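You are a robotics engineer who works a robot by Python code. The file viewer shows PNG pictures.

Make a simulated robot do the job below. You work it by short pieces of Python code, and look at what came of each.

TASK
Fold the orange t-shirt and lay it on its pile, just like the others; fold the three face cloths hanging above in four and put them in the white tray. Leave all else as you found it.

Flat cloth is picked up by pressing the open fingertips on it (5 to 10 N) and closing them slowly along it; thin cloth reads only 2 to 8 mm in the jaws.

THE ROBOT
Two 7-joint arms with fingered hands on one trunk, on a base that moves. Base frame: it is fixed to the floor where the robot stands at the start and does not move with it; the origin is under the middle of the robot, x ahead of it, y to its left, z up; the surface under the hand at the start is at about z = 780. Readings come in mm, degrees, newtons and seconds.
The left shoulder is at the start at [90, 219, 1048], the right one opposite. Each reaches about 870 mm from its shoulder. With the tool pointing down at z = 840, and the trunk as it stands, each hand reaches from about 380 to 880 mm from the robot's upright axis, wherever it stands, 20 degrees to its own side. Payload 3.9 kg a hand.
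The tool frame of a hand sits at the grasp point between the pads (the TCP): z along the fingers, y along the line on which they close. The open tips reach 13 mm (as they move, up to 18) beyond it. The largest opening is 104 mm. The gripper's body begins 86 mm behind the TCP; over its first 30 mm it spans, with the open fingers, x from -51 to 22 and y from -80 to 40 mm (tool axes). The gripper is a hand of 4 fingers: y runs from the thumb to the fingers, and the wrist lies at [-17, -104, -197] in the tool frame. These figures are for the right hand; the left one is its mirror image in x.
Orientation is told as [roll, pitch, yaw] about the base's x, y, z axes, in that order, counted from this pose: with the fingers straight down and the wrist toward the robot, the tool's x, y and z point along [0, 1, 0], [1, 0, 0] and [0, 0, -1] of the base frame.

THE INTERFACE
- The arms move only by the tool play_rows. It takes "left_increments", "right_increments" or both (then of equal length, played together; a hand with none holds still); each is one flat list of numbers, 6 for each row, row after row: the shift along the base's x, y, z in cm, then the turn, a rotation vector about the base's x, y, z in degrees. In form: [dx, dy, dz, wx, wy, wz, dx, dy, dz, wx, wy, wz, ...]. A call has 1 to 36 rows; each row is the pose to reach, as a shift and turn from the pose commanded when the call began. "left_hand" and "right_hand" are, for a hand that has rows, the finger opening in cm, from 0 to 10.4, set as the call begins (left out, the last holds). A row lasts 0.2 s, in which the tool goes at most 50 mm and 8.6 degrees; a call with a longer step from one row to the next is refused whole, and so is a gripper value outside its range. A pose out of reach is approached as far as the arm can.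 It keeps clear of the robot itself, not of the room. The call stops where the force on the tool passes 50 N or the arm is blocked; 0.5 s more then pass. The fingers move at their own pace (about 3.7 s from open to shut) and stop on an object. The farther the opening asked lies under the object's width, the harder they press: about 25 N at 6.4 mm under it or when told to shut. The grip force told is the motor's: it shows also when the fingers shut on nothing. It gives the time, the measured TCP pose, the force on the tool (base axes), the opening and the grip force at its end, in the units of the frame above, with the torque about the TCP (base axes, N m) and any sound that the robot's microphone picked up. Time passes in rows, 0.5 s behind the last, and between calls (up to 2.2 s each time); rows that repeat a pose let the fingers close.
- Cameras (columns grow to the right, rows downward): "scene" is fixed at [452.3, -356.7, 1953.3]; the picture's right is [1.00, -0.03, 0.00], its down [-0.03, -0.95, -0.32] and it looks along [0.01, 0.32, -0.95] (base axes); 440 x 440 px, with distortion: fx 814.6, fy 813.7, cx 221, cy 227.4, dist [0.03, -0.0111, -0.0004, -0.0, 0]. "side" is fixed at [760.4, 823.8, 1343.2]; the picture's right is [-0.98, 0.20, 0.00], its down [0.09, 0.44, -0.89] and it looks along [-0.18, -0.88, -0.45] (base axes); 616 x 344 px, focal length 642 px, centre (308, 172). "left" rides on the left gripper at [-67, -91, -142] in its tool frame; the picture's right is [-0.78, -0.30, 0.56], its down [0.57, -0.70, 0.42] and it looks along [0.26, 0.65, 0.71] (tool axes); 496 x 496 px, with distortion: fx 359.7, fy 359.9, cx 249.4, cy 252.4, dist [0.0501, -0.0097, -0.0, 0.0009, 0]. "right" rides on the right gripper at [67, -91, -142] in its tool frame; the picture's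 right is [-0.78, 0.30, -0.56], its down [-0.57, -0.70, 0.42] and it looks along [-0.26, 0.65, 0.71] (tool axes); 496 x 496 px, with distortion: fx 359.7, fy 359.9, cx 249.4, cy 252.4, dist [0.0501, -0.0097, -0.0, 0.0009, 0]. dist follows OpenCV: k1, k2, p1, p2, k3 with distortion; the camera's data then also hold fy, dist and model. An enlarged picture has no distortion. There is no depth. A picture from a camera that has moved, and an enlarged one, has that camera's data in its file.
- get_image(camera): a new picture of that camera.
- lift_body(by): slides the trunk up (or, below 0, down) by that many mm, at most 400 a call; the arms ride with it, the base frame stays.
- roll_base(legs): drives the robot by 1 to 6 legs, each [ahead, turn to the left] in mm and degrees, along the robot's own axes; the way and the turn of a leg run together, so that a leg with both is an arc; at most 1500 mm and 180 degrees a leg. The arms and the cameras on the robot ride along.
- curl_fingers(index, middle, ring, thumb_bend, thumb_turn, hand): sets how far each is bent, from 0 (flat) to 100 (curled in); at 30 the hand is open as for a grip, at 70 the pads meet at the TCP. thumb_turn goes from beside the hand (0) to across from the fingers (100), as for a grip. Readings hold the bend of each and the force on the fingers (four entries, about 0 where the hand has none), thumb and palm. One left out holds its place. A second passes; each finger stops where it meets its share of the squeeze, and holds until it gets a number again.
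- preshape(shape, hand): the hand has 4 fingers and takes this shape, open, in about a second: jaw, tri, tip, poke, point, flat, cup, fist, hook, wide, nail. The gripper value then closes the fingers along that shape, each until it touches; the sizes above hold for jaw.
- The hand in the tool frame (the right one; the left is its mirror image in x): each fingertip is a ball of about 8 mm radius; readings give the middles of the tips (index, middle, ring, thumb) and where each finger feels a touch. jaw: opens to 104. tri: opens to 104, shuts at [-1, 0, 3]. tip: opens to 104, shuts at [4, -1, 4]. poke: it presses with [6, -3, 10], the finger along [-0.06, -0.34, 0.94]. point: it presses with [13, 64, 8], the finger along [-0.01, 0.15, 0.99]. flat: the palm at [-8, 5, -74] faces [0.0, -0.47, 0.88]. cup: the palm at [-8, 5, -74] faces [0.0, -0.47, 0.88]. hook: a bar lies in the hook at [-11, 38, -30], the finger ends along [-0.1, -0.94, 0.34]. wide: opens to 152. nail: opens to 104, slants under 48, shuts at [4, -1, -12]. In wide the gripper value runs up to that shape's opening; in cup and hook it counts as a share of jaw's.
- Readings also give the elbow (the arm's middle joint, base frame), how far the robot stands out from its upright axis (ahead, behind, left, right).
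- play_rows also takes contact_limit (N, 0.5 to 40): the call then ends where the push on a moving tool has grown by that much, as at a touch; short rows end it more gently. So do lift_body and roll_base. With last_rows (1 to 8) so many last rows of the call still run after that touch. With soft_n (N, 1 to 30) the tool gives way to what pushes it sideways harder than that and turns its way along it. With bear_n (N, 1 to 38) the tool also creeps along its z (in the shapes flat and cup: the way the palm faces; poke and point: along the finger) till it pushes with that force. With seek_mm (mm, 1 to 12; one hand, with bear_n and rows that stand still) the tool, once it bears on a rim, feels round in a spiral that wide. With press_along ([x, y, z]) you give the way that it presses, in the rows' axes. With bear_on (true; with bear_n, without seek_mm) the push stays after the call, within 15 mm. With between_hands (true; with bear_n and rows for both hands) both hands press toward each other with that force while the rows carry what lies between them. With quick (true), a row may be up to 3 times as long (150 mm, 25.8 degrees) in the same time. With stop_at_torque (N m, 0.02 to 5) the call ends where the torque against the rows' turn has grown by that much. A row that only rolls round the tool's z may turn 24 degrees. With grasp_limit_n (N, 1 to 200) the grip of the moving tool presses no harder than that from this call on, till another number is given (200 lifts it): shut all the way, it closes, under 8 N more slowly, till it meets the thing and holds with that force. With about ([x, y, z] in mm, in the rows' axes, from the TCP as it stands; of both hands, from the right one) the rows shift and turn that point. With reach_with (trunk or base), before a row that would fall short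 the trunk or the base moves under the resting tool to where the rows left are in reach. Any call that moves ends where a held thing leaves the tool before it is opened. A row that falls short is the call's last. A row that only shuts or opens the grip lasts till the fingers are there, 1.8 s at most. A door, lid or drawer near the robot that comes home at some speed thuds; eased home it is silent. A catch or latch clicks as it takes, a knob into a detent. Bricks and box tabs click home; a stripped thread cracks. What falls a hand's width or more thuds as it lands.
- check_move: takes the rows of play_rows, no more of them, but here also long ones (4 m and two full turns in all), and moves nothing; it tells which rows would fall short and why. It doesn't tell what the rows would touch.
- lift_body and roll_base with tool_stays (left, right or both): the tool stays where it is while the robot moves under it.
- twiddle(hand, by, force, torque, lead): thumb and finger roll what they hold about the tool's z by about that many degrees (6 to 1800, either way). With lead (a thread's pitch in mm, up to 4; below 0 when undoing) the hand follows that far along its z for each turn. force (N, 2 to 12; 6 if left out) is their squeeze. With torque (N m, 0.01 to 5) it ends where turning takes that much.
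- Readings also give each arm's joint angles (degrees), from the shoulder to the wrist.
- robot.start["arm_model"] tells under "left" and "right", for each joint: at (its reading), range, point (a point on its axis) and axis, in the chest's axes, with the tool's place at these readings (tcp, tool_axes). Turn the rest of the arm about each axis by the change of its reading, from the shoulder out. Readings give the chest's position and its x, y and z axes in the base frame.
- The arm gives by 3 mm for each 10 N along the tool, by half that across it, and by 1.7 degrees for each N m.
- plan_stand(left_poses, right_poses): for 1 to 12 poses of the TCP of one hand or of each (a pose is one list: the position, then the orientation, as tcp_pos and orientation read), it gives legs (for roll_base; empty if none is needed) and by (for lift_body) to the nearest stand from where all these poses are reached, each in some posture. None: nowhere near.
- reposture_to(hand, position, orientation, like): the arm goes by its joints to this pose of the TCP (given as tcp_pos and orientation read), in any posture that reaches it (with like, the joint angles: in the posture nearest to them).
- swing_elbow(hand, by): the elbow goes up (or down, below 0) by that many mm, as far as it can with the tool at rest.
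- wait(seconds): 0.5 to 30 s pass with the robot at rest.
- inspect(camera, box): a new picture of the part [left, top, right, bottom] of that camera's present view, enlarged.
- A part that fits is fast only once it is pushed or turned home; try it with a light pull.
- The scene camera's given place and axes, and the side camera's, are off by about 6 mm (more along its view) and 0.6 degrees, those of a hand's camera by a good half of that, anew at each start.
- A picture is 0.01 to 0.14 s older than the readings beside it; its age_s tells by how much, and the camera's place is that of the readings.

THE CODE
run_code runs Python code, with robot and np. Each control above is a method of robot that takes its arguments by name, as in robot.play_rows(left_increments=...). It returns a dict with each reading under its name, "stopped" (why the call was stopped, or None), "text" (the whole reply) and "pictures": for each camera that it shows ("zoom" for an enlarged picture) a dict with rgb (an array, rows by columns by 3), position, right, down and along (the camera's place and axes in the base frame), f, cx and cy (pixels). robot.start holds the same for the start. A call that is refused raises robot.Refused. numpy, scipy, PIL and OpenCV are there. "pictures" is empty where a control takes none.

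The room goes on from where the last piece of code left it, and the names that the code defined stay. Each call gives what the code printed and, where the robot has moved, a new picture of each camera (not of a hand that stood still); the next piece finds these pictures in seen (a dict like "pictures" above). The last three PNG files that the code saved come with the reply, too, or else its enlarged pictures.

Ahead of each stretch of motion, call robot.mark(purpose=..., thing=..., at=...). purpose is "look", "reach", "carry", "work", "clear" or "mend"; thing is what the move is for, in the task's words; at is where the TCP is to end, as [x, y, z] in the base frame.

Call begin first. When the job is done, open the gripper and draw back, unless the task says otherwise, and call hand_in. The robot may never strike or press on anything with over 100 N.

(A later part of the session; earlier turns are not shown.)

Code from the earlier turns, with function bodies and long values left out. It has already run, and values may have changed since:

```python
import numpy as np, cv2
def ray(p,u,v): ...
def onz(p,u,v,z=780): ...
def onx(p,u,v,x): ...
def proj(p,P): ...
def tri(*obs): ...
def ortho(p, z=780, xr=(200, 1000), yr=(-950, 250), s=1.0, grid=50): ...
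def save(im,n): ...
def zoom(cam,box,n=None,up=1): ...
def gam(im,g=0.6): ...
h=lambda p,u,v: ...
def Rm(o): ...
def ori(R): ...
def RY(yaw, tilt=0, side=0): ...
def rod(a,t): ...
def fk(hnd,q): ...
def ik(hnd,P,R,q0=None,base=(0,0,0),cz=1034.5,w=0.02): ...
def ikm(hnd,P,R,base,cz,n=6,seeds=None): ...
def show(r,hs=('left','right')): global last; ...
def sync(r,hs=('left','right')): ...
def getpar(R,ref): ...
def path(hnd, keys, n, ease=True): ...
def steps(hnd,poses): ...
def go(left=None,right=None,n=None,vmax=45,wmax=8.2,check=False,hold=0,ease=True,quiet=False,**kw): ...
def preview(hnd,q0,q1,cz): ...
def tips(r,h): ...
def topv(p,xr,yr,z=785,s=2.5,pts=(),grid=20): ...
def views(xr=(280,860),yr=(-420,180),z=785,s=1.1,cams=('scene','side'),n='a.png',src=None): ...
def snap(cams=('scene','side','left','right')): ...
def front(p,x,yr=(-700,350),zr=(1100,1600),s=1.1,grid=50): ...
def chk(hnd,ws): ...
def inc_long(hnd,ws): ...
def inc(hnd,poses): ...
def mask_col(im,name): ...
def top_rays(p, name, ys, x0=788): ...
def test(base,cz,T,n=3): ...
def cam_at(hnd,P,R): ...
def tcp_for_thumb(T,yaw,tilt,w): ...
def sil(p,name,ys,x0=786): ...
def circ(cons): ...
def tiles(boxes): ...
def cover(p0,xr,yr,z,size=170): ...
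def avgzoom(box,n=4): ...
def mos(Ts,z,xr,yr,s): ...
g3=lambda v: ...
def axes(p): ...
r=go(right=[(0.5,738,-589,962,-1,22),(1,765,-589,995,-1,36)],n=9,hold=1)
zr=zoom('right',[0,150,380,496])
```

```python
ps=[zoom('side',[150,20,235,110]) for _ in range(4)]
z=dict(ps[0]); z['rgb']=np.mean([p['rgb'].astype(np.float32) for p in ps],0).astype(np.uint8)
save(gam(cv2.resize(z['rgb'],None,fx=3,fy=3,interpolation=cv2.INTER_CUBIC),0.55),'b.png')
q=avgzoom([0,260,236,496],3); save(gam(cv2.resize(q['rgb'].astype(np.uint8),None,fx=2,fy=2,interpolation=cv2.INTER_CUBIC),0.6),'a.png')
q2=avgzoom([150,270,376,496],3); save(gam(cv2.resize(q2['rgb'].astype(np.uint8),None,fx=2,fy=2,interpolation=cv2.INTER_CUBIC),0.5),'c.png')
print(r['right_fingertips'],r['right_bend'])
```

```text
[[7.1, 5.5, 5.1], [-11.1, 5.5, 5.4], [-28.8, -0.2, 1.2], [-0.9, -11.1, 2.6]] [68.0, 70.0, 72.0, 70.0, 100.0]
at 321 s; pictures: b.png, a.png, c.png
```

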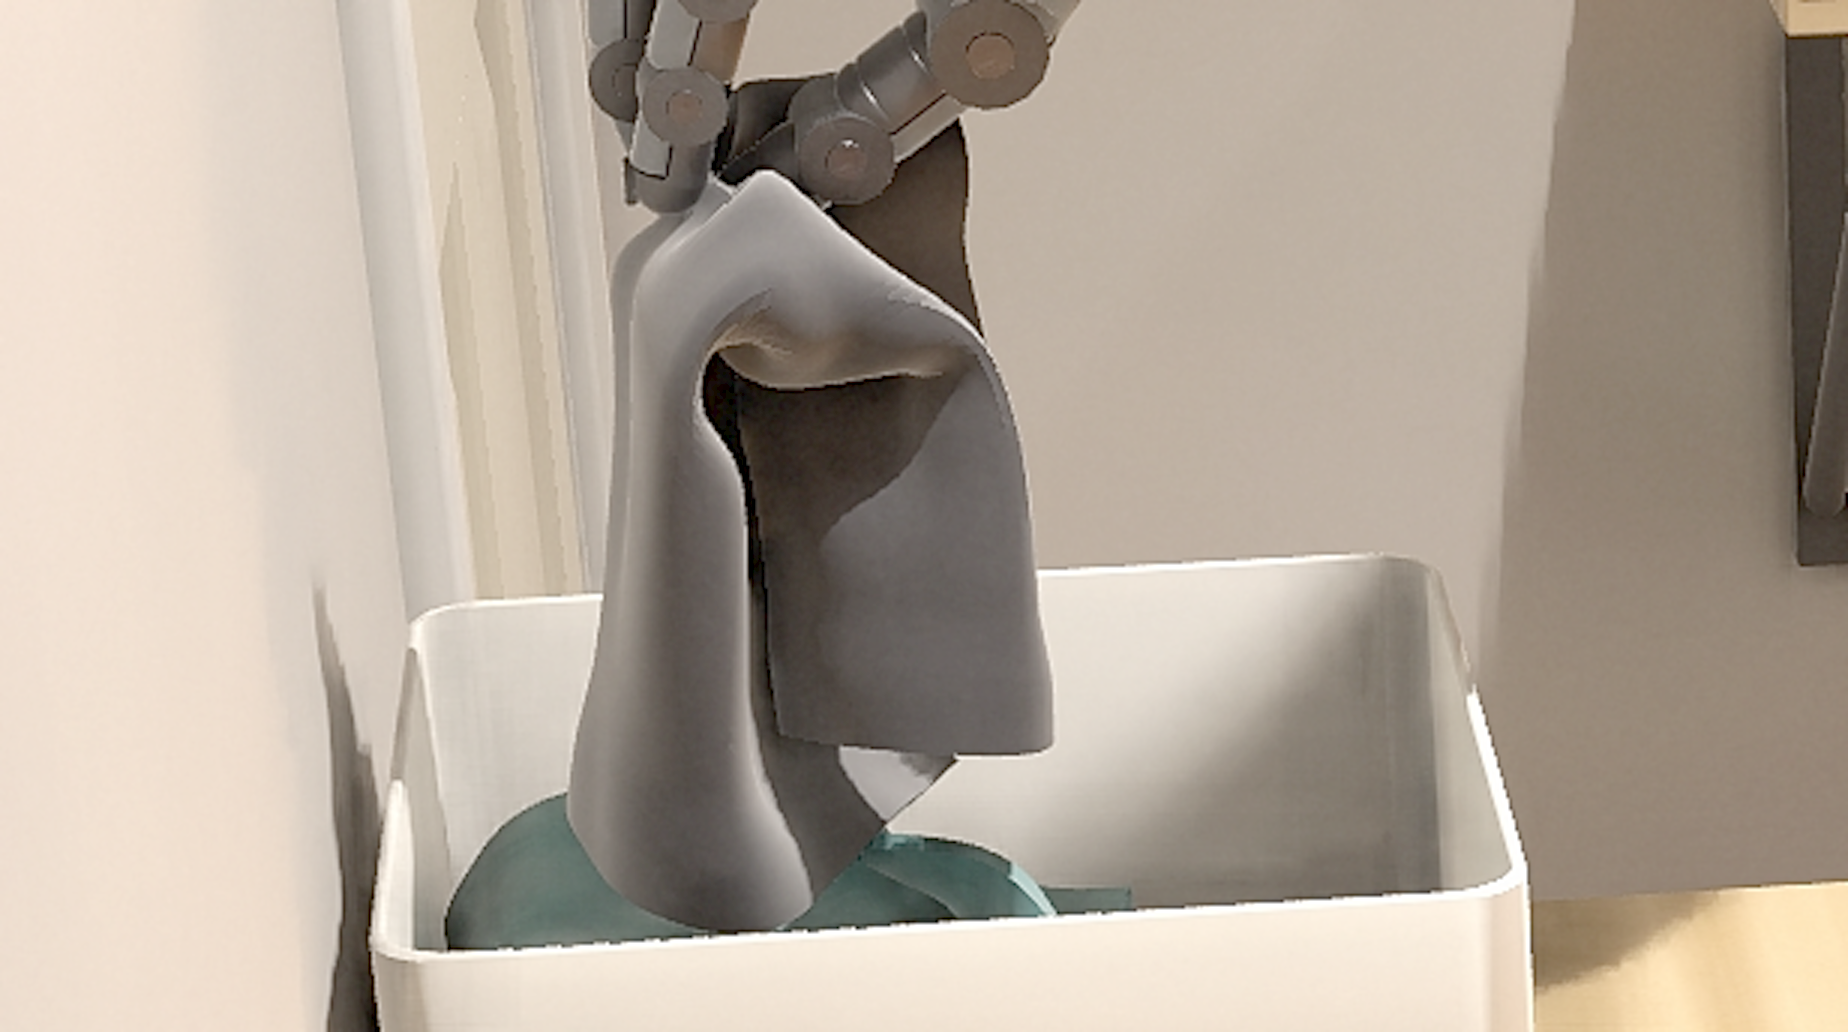

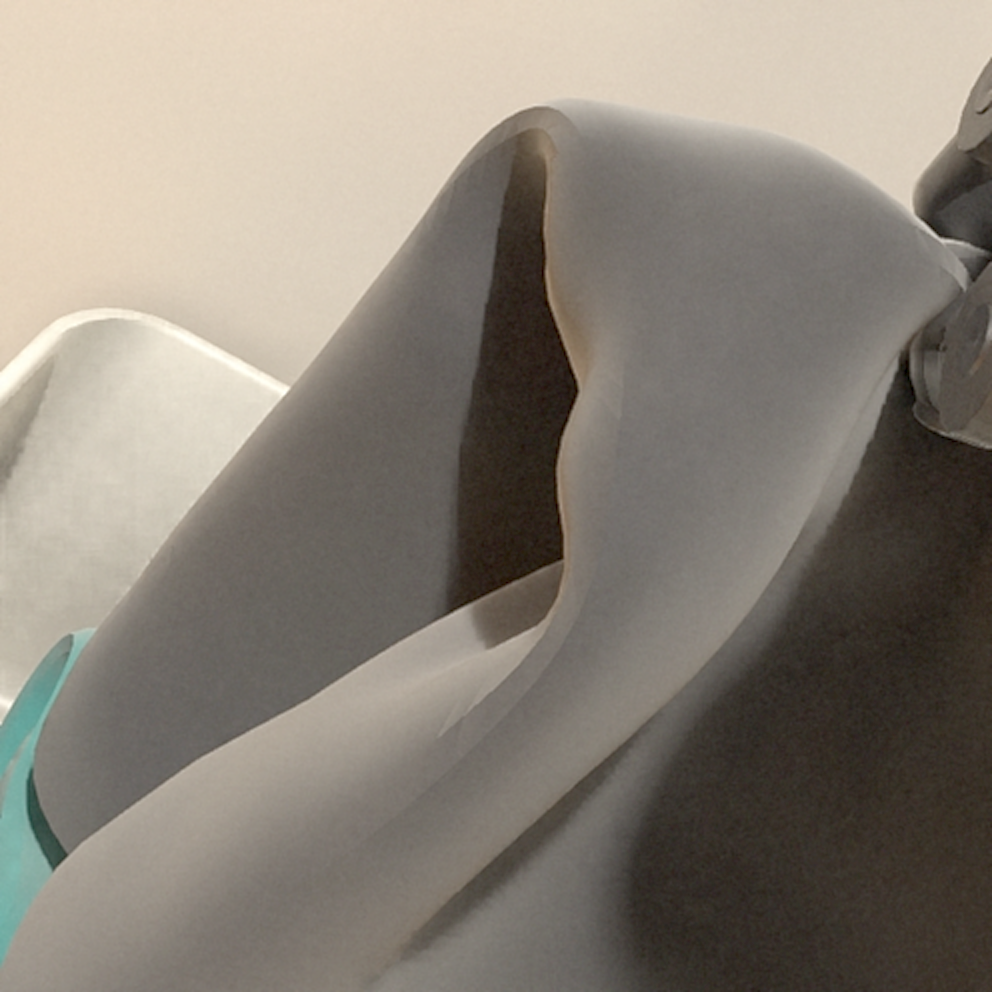

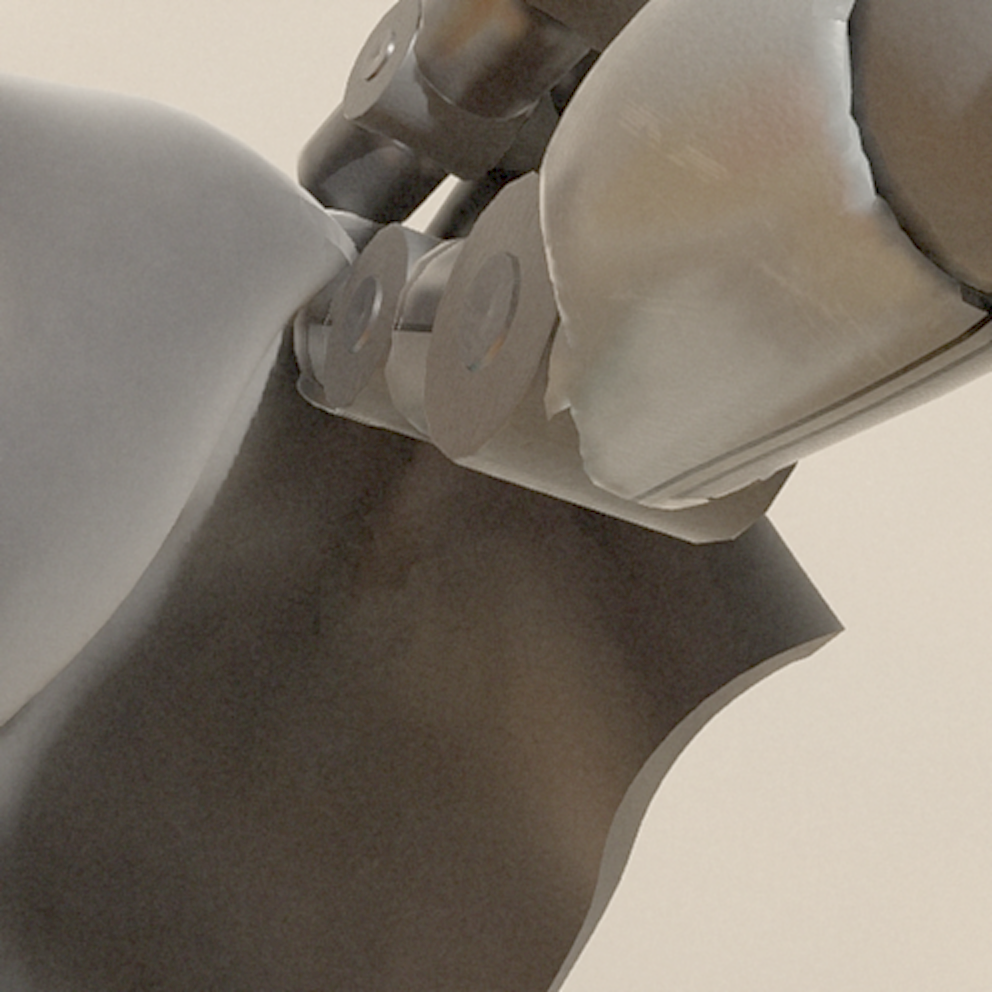

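```python
robot.mark(purpose='mend',thing='grey face cloth',at=[680,-200,965])
r=go(right=[(0.18,760,-583,1032,-1,35),(0.55,720,-420,1038,0,32),(1,680,-200,965,0,30)],n=16,hold=1)
z=zoom('side',[180,60,320,230]); save(gam(cv2.resize(z['rgb'],None,fx=2.5,fy=2.5,interpolation=cv2.INTER_CUBIC),0.6),'b.png')
L_=snap(('left',))['left']; save(gam(cv2.resize(L_['rgb'],None,fx=2,fy=2,interpolation=cv2.INTER_CUBIC),0.6),'a.png')
```

```text
16 rows
t 324.5 stopped None chest [-7.7, -388.3, 1240.0]
  right [680.6, -201.2, 961.5] [-0.1, -30.2, -0.2] F [0.1, -0.7, 0.4] w 0.0 g 9.4 ff [0.1, 0.0, 0.0, 0.0, 0.0, 0.0] elb [346.0, -517.0, 1184.1] q [82.2, 0.5, -101.1, 56.7, 17.1, -64.3, 111.2]
  > right joints allow a turn about the tool's z of: [20.0, -100.0]
at 325 s; pictures: scene, right, side, b.png, a.png
```

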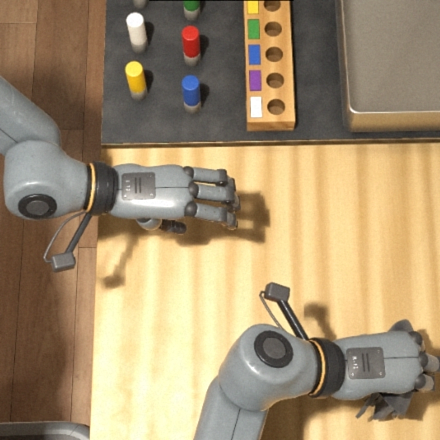

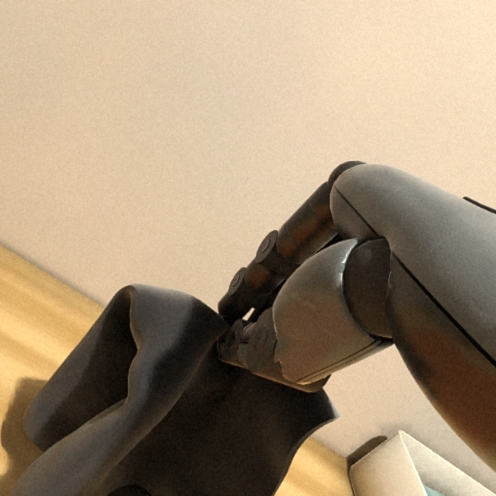

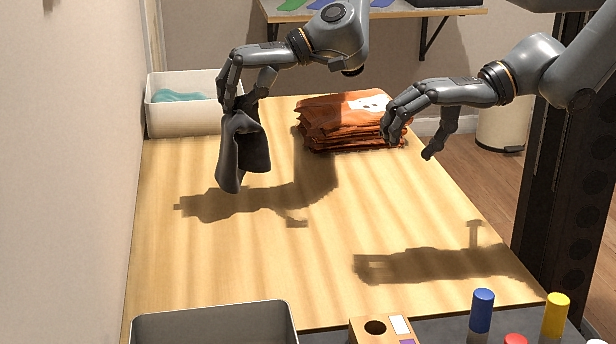

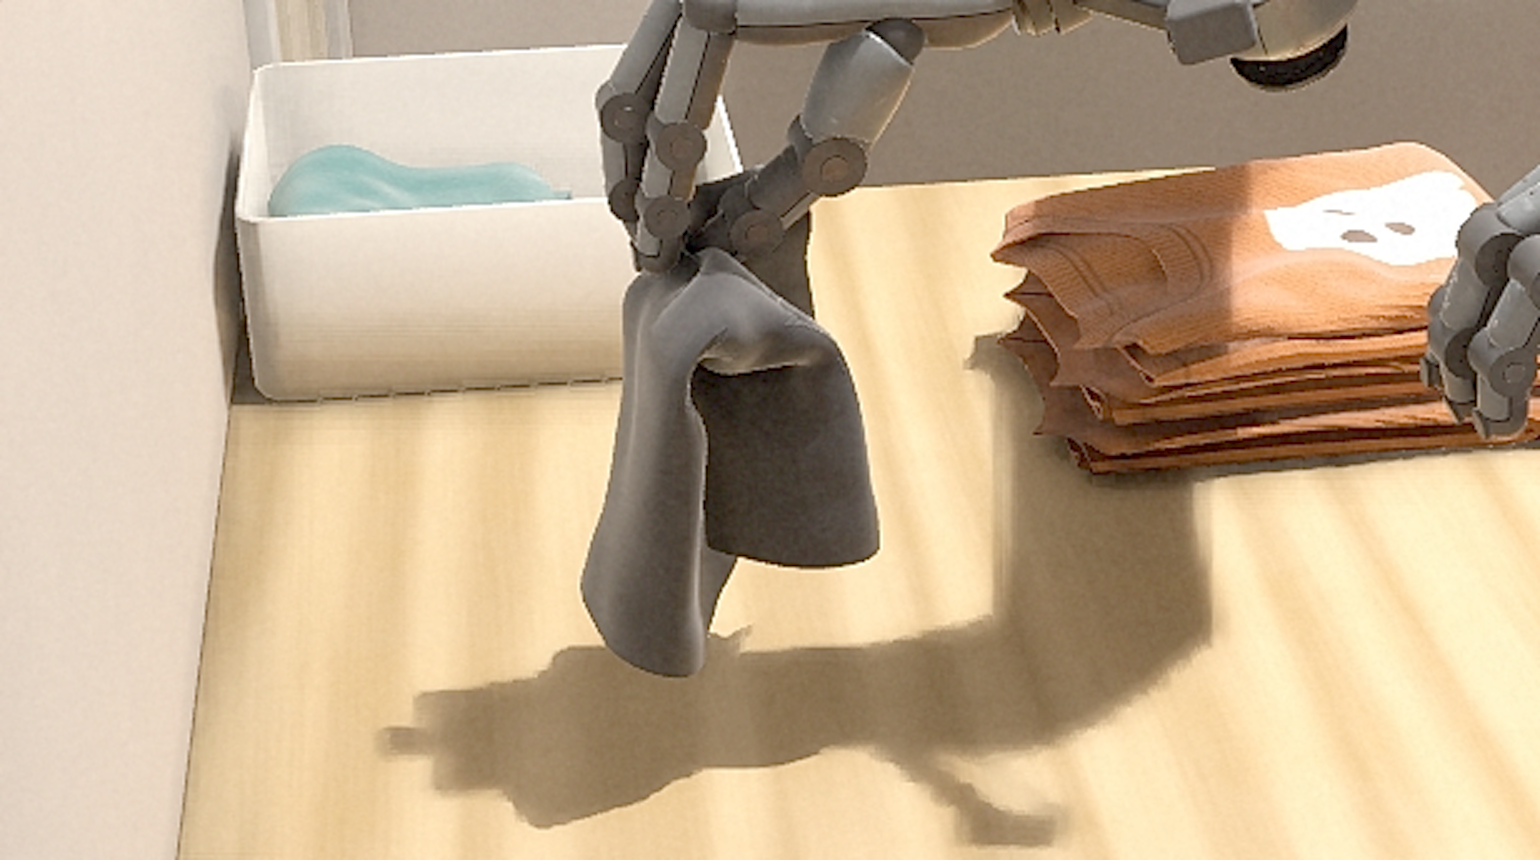

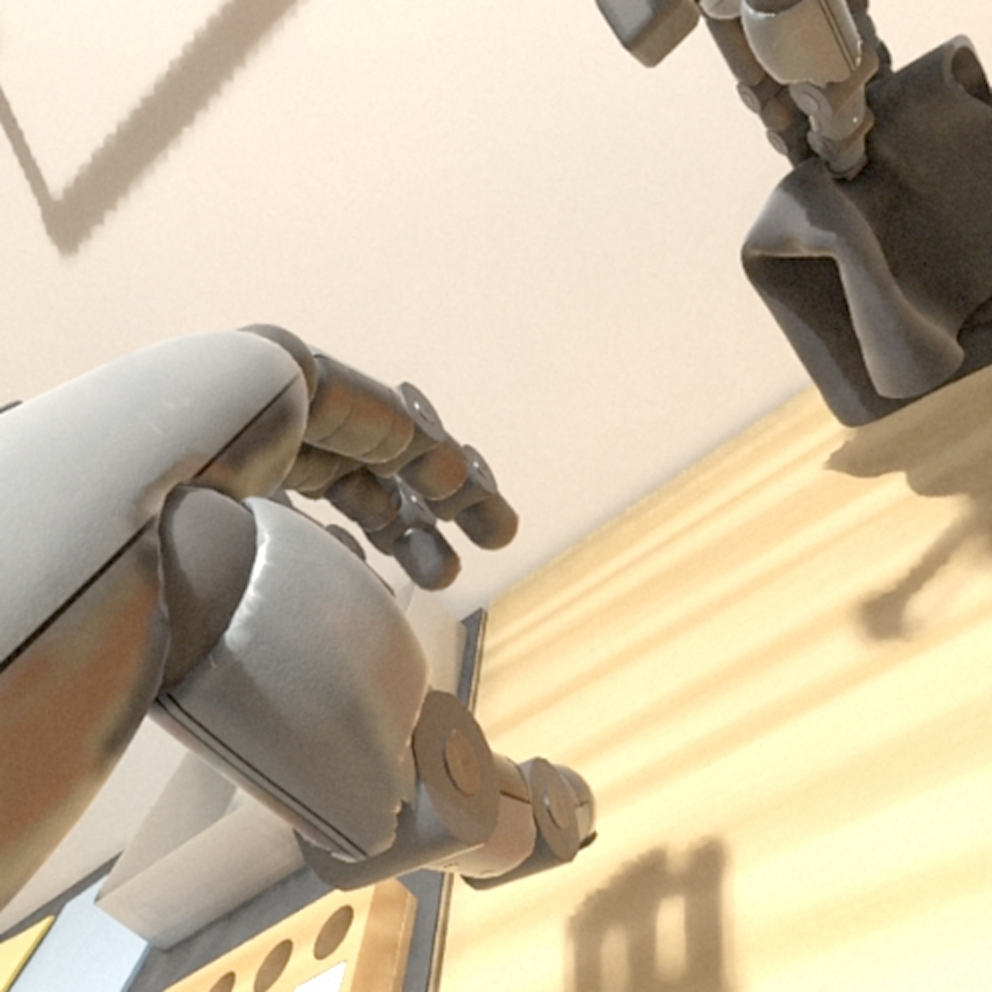

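```python
r=go(right=[(0.2,742,-222,948,0,32),(0.34,722,-222,900,0,33),(0.52,660,-218,864,0,34),(0.75,575,-212,834,0,35),(1,480,-205,810,0,36)],n=20)
if r:
    z=zoom('side',[250,110,400,230]); save(gam(cv2.resize(z['rgb'],None,fx=2.5,fy=2.5,interpolation=cv2.INTER_CUBIC),0.6),'b.png')
    q=zoom('scene',[200,280,360,440]); save(gam(cv2.resize(q['rgb'],None,fx=2,fy=2,interpolation=cv2.INTER_CUBIC),0.55),'a.png')
```

```text
20 rows
t 331.2 stopped None chest [-8.0, -388.3, 1240.1]
  right [479.9, -206.9, 807.9] [0.0, -35.8, -0.2] F [1.4, -0.8, 4.6] w 0.0 g 9.9 ff [0.0, 0.0, 0.1, 0.1, 0.0, 0.0] elb [265.0, -543.1, 1039.0] q [48.4, -3.4, -103.7, 65.5, -21.1, -85.8, 119.5]
  > right joints allow a turn about the tool's z of: [10.0, -140.0]
at 331 s; pictures: scene, right, side, b.png, a.png
```

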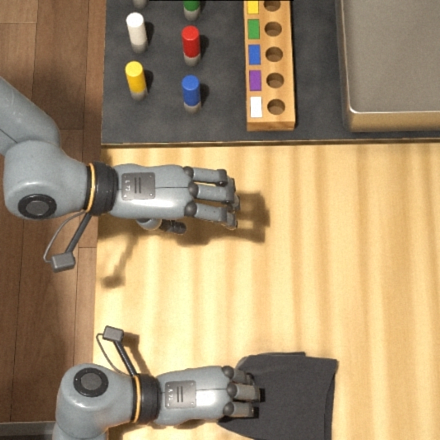

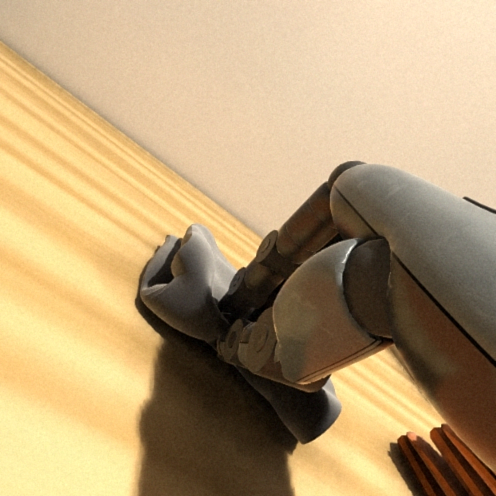

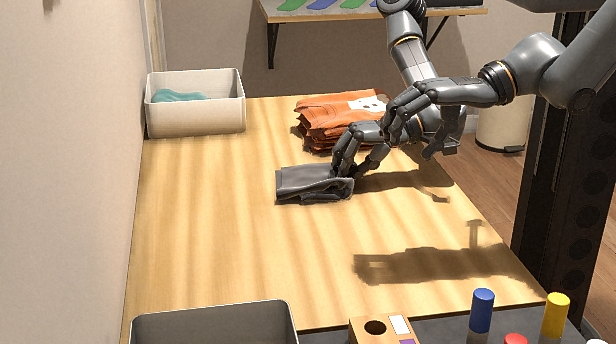

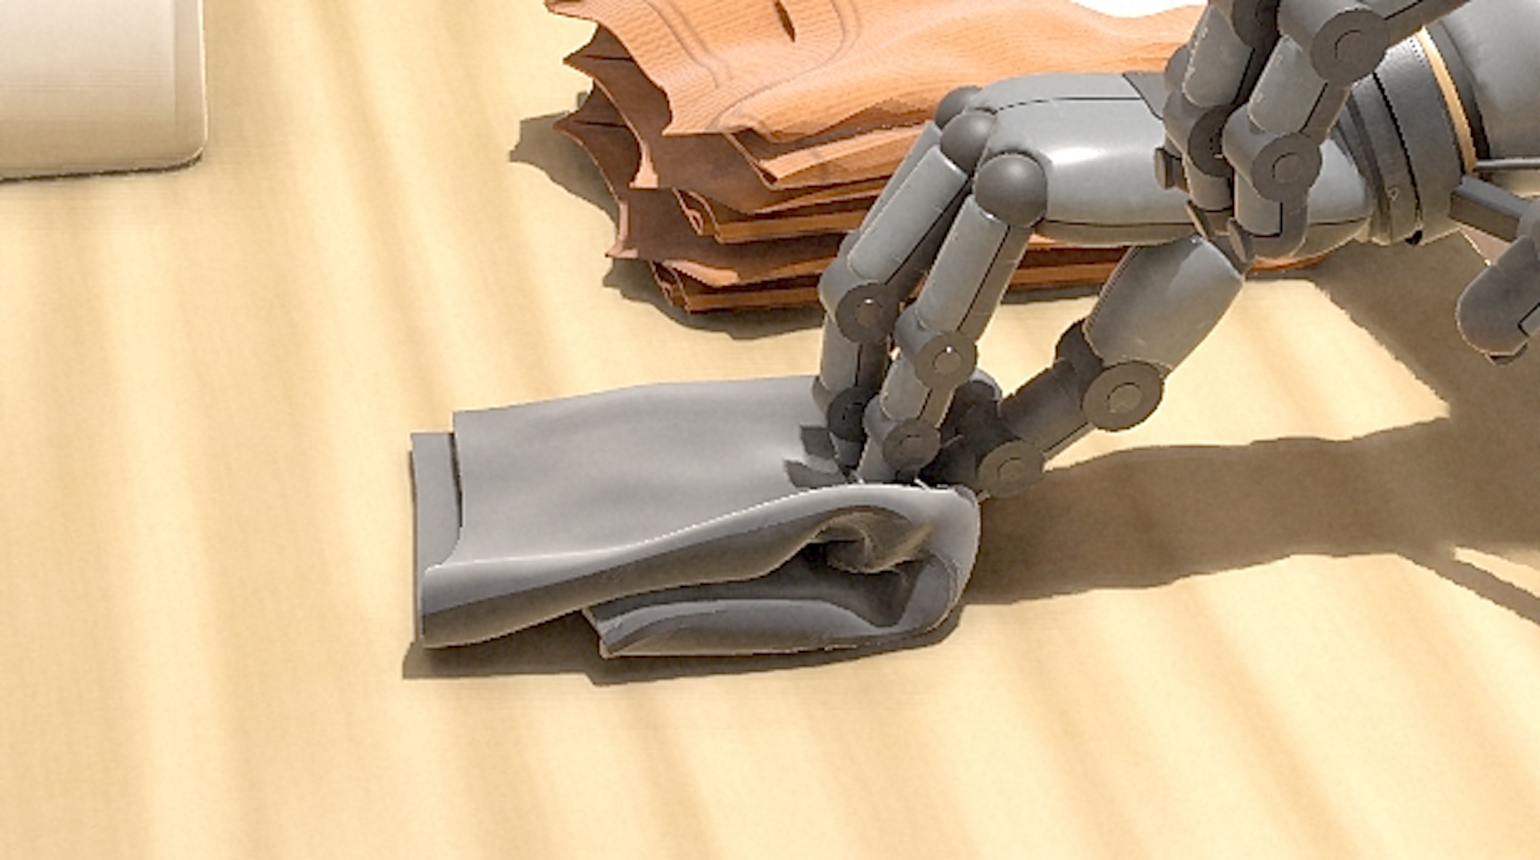

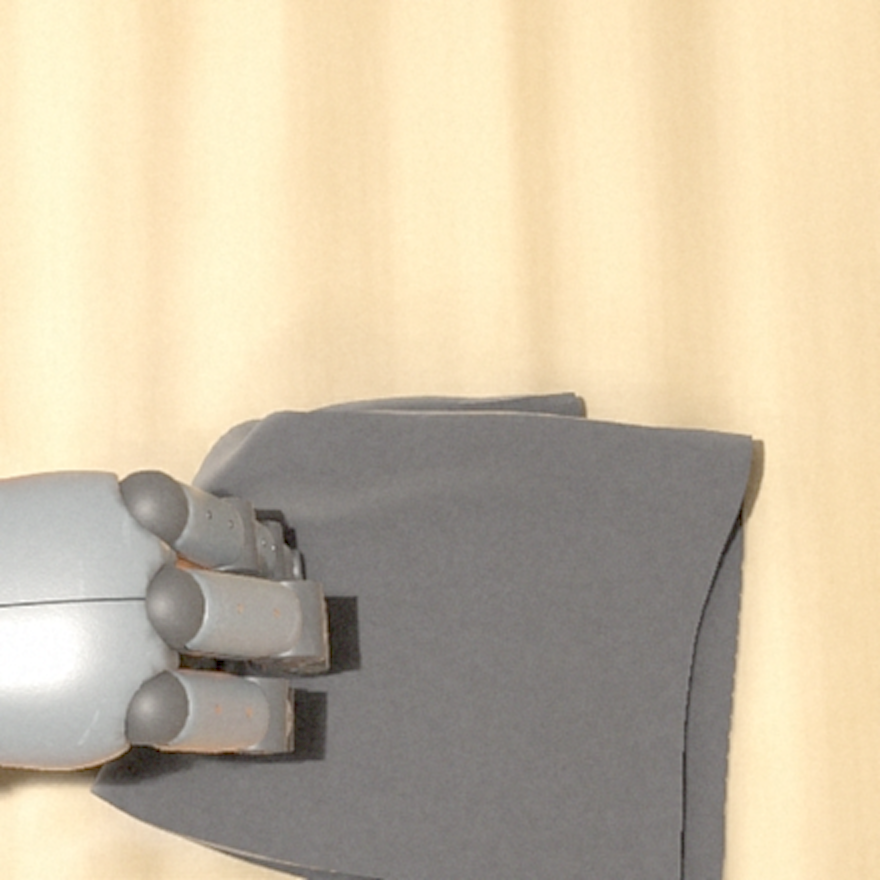

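```python
r=go(right=[(0.55,472,-205,820,0,34),(1,470,-205,856,0,28)],n=8,right_hand=3.4)
if r:
    z=zoom('side',[250,110,400,230]); save(gam(cv2.resize(z['rgb'],None,fx=2.5,fy=2.5,interpolation=cv2.INTER_CUBIC),0.6),'b.png')
    q=zoom('scene',[200,280,360,440]); 
    save(gam(np.hstack([ortho(q,790,(430,660),(-310,-110),3.5,20),ortho(z,790,(430,660),(-310,-110),3.5,20)]),0.6),'a.png')
```

```text
8 rows
t 333.8 stopped None chest [-7.8, -388.2, 1239.6]
  right [470.3, -206.1, 851.8] [0.1, -27.8, -0.1] F [0.2, -0.7, 0.8] w 34.1 g 0.1 ff [0.0, 0.0, 0.1, 0.0, 0.0, 0.0] elb [283.1, -562.0, 1049.1] q [50.7, 1.4, -96.2, 79.9, -14.2, -89.2, 109.9]
  > right joints allow a turn about the tool's z of: [20.0, -130.0]
at 334 s; pictures: scene, right, side, b.png, a.png
```

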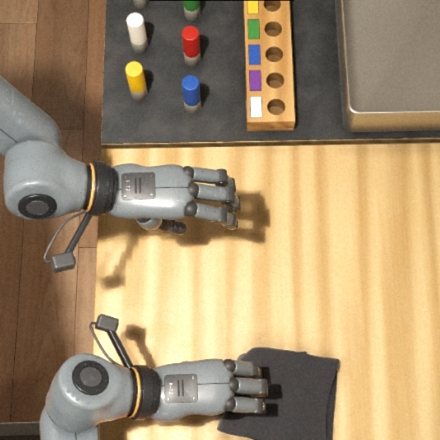

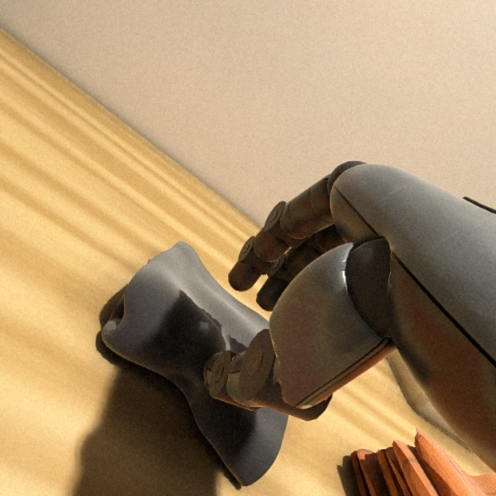

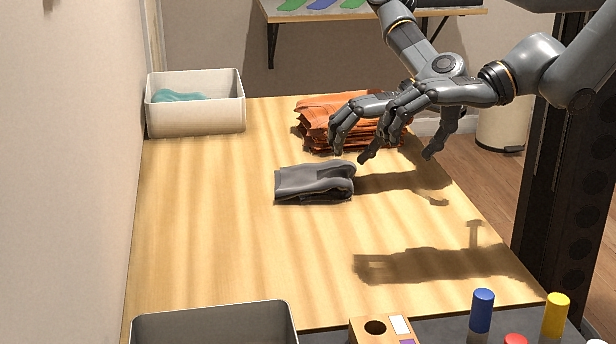

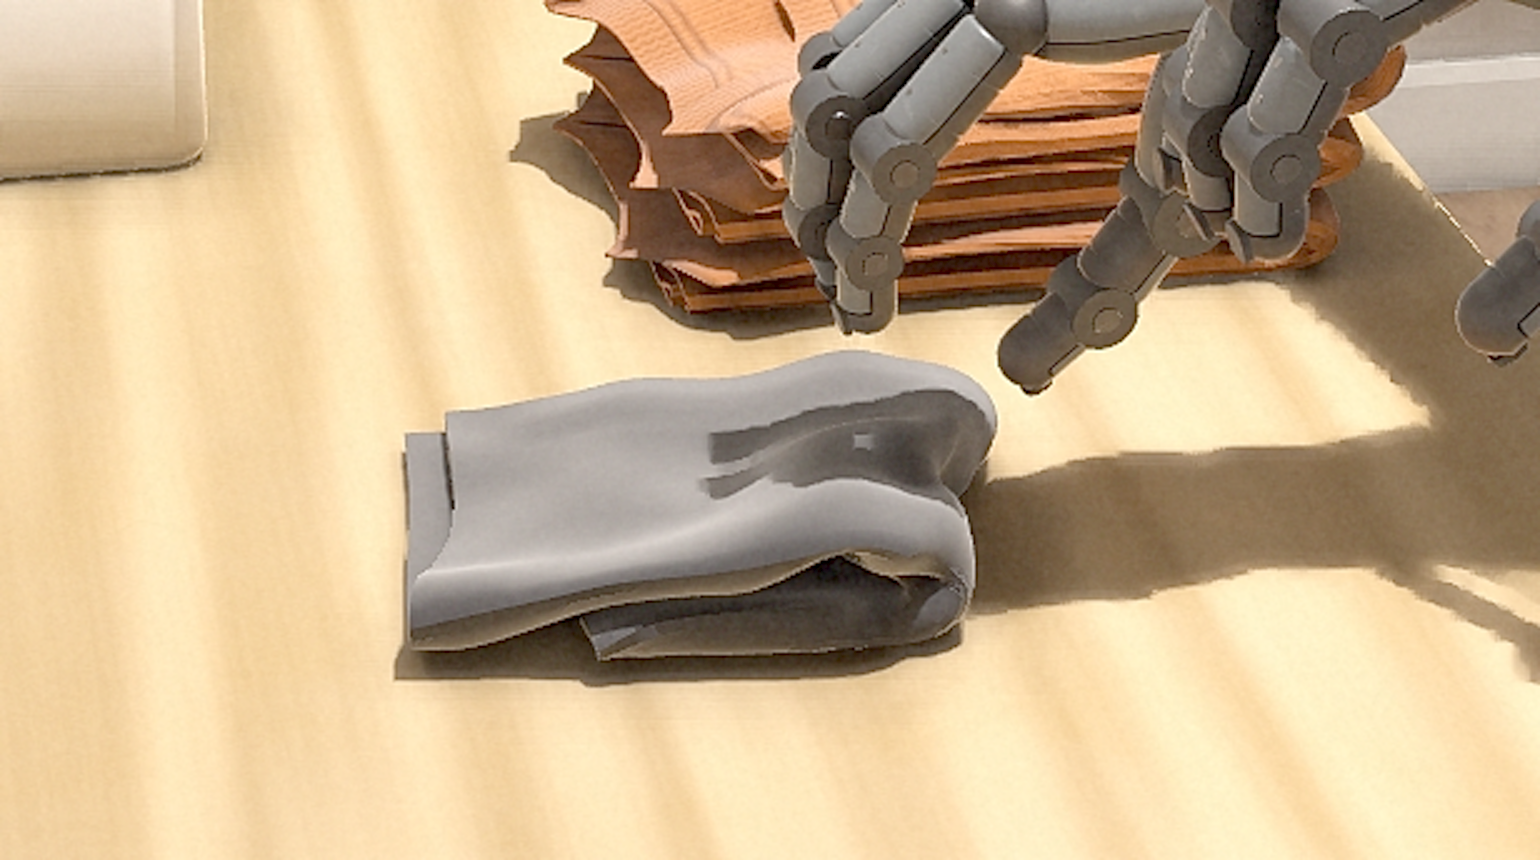

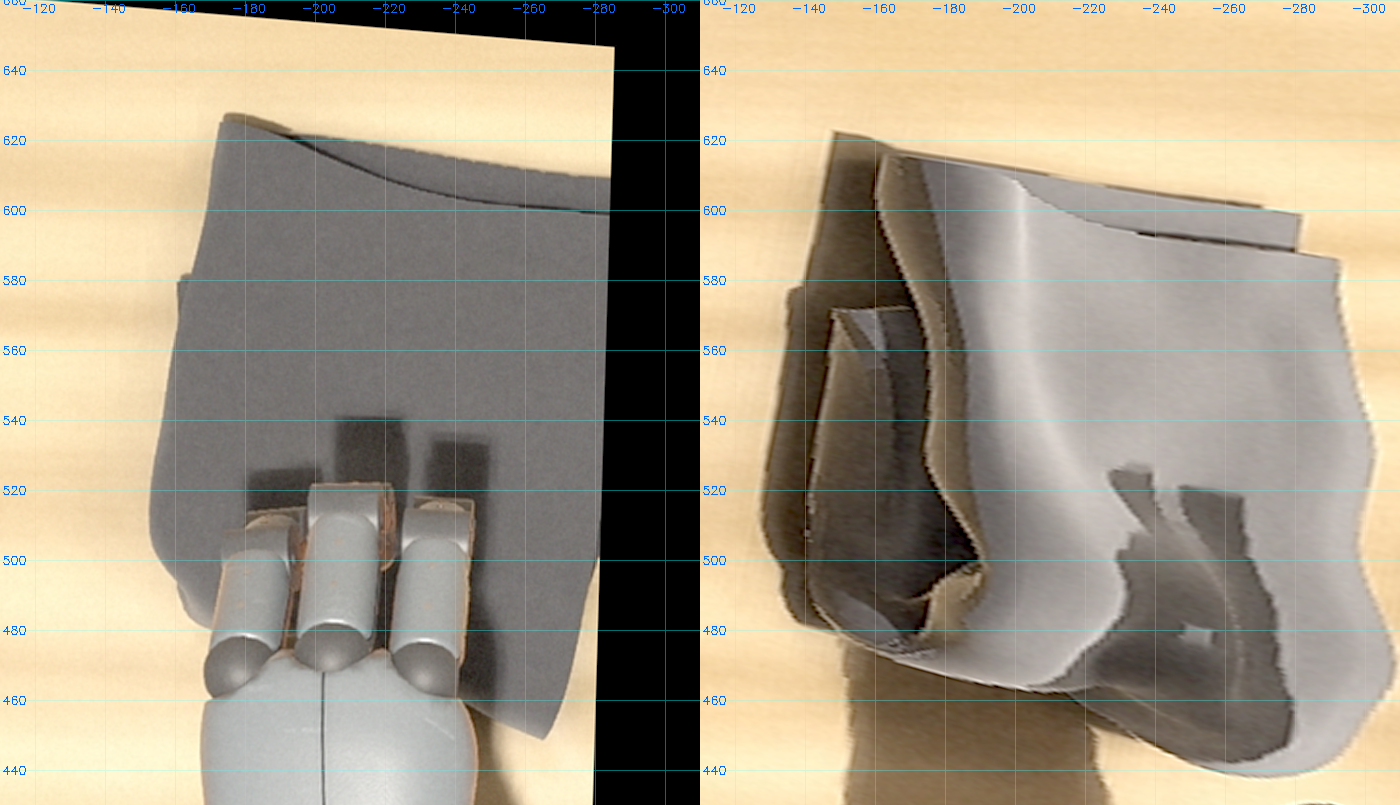

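```python
robot.mark(purpose='mend',thing='grey face cloth',at=[599,-231,798])
r=go(right=[(0.5,545,-220,868,-4,12),(0.8,592,-230,848,-7,0),(1,599,-231,822,-8,-4)],n=11,right_hand=3.0)
if r:
    T=tips(r,'right'); print(T)
    R_=snap(('right',))['right']
    save(gam(topv(R_,(520,680),(-310,-130),z=790,s=4,pts=T),0.6),'a.png')
    z=zoom('side',[240,120,360,220]); save(gam(cv2.resize(z['rgb'],None,fx=2.5,fy=2.5,interpolation=cv2.INTER_CUBIC),0.6),'b.png')
```

```text
11 rows
t 336.5 stopped None chest [-7.8, -388.1, 1240.5]
  right [598.9, -233.1, 817.4] [-0.2, 4.3, -8.0] F [0.0, -0.4, 0.6] w 29.3 g 0.0 ff [0.0, 0.0, 0.0, 0.0, 0.1, 0.0] elb [310.9, -514.1, 1107.9] q [64.0, -5.0, -81.2, 48.7, 31.1, -67.1, 88.4]
  > right joints allow a turn about the tool's z of: [10.0, -70.0]
[[ 622.4 -227.2  812.1]
 [ 620.3 -246.7  811.6]
 [ 617.  -267.2  815.6]
 [ 574.9 -229.8  816.5]]
at 336 s; pictures: scene, right, side, a.png, b.png
```

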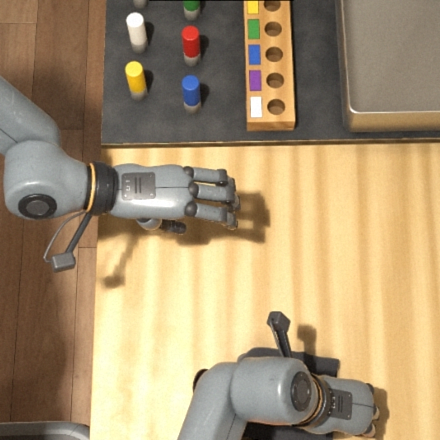

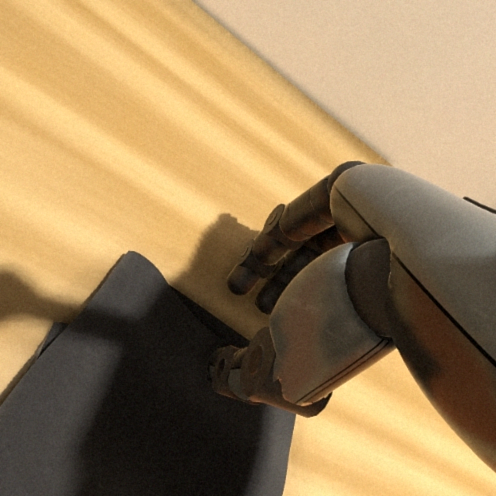

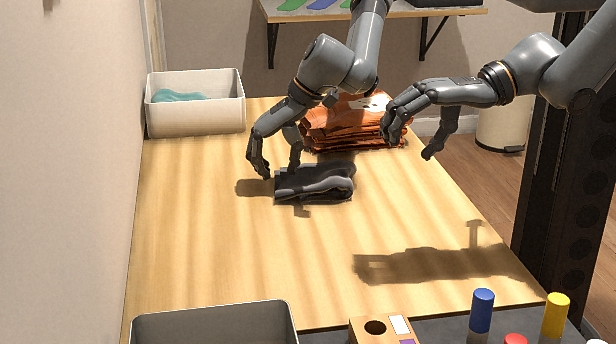

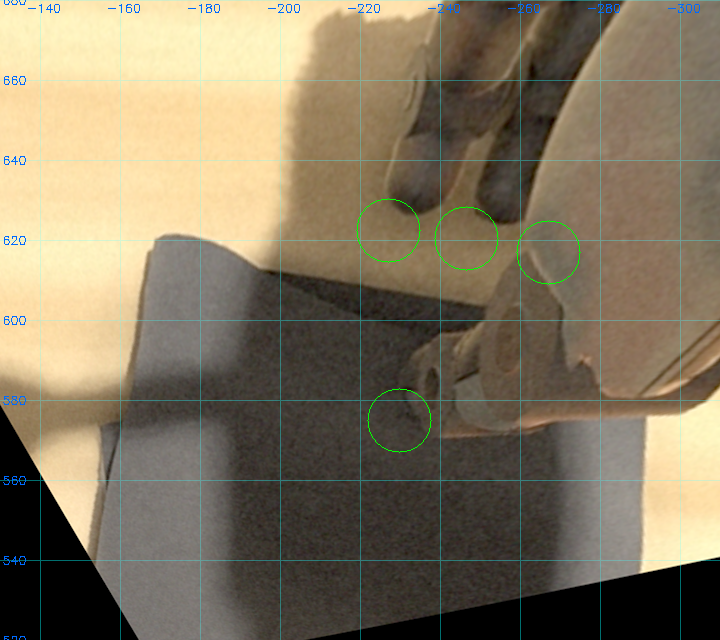

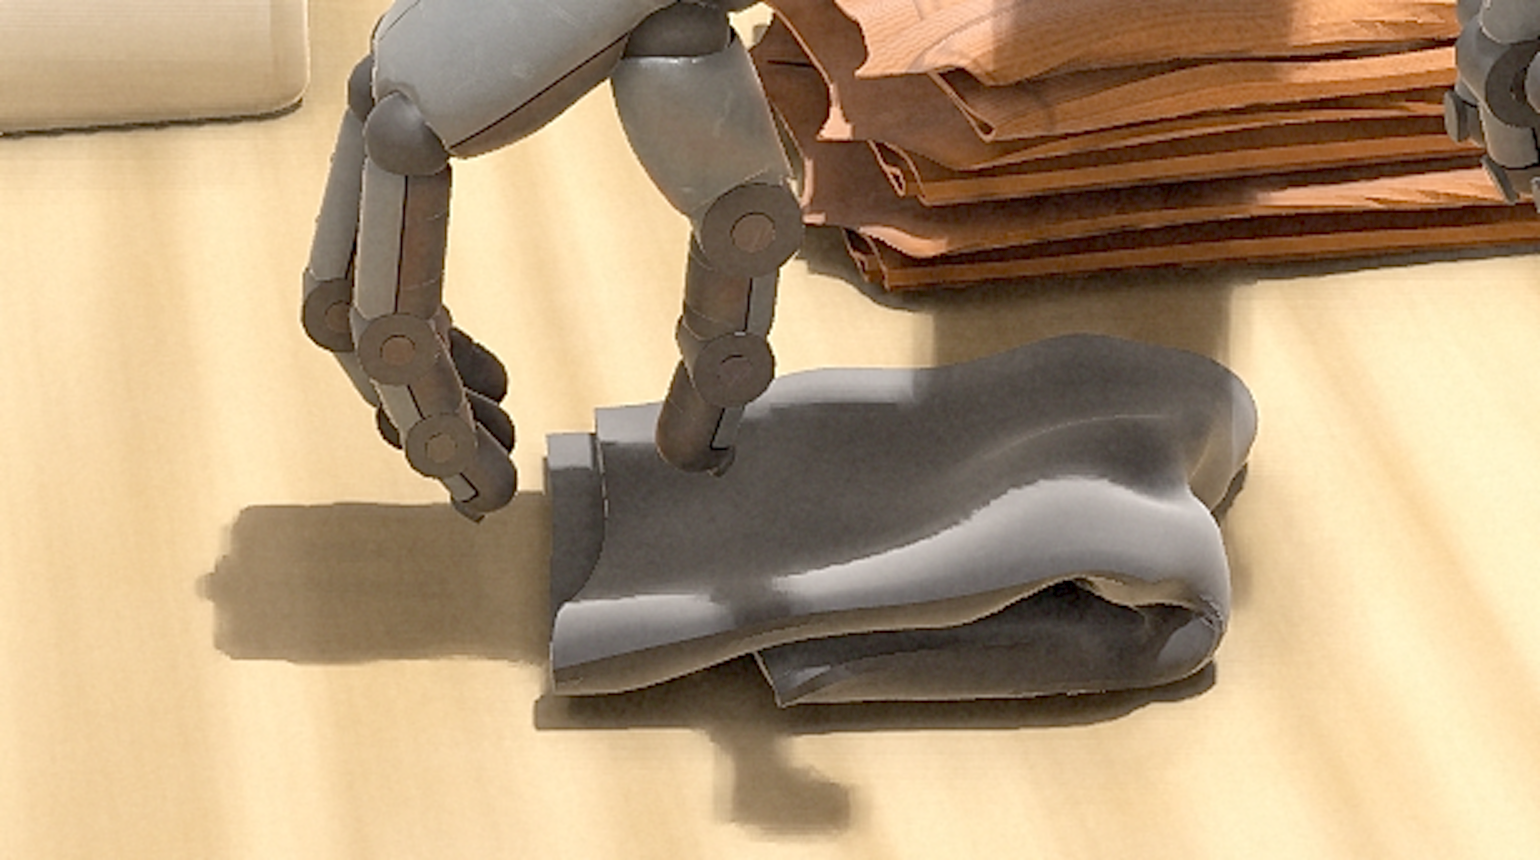

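```python
r=go(right=[(1,599,-230,805,-8,-4)],n=2,hold=5,bear_n=7)
r=robot.play_rows(right_increments=[0]*6*7,right_hand=0,bear_n=7,grasp_limit_n=15); sync(r,['right']); show(r,['right'])
z=zoom('side',[240,120,360,220]); save(gam(cv2.resize(z['rgb'],None,fx=2.5,fy=2.5,interpolation=cv2.INTER_CUBIC),0.6),'b.png')
q=avgzoom([90,220,330,460],2); save(gam(cv2.resize(q['rgb'].astype(np.uint8),None,fx=2,fy=2,interpolation=cv2.INTER_CUBIC),0.5),'a.png')
```

```text
2 rows
t 338.0 stopped None chest [-8.6, -388.5, 1240.7]
  right [598.1, -231.7, 798.2] [-0.2, 4.4, -7.8] F [-0.3, -0.9, 7.5] w 30.7 g 0.0 ff [0.0, 0.0, 0.0, 0.0, 0.0, 0.0] elb [302.1, -500.1, 1102.9] q [63.1, -8.3, -82.4, 42.5, 31.2, -63.5, 87.8]
  > right joints allow a turn about the tool's z of: [0.0, -60.0]
t 341.2 stopped None chest [-8.6, -388.4, 1240.7]
  right [598.4, -230.8, 797.7] [-0.1, 4.2, -7.9] F [0.3, -0.3, 7.8] w 0.0 g 14.9 ff [0.0, 0.1, 0.0, 0.0, 0.0, 0.1] elb [302.0, -499.0, 1102.0] q [63.0, -8.5, -82.5, 42.2, 31.0, -63.4, 88.0]
  > right joints allow a turn about the tool's z of: [0.0, -60.0]
at 341 s; pictures: scene, right, side, b.png, a.png
```

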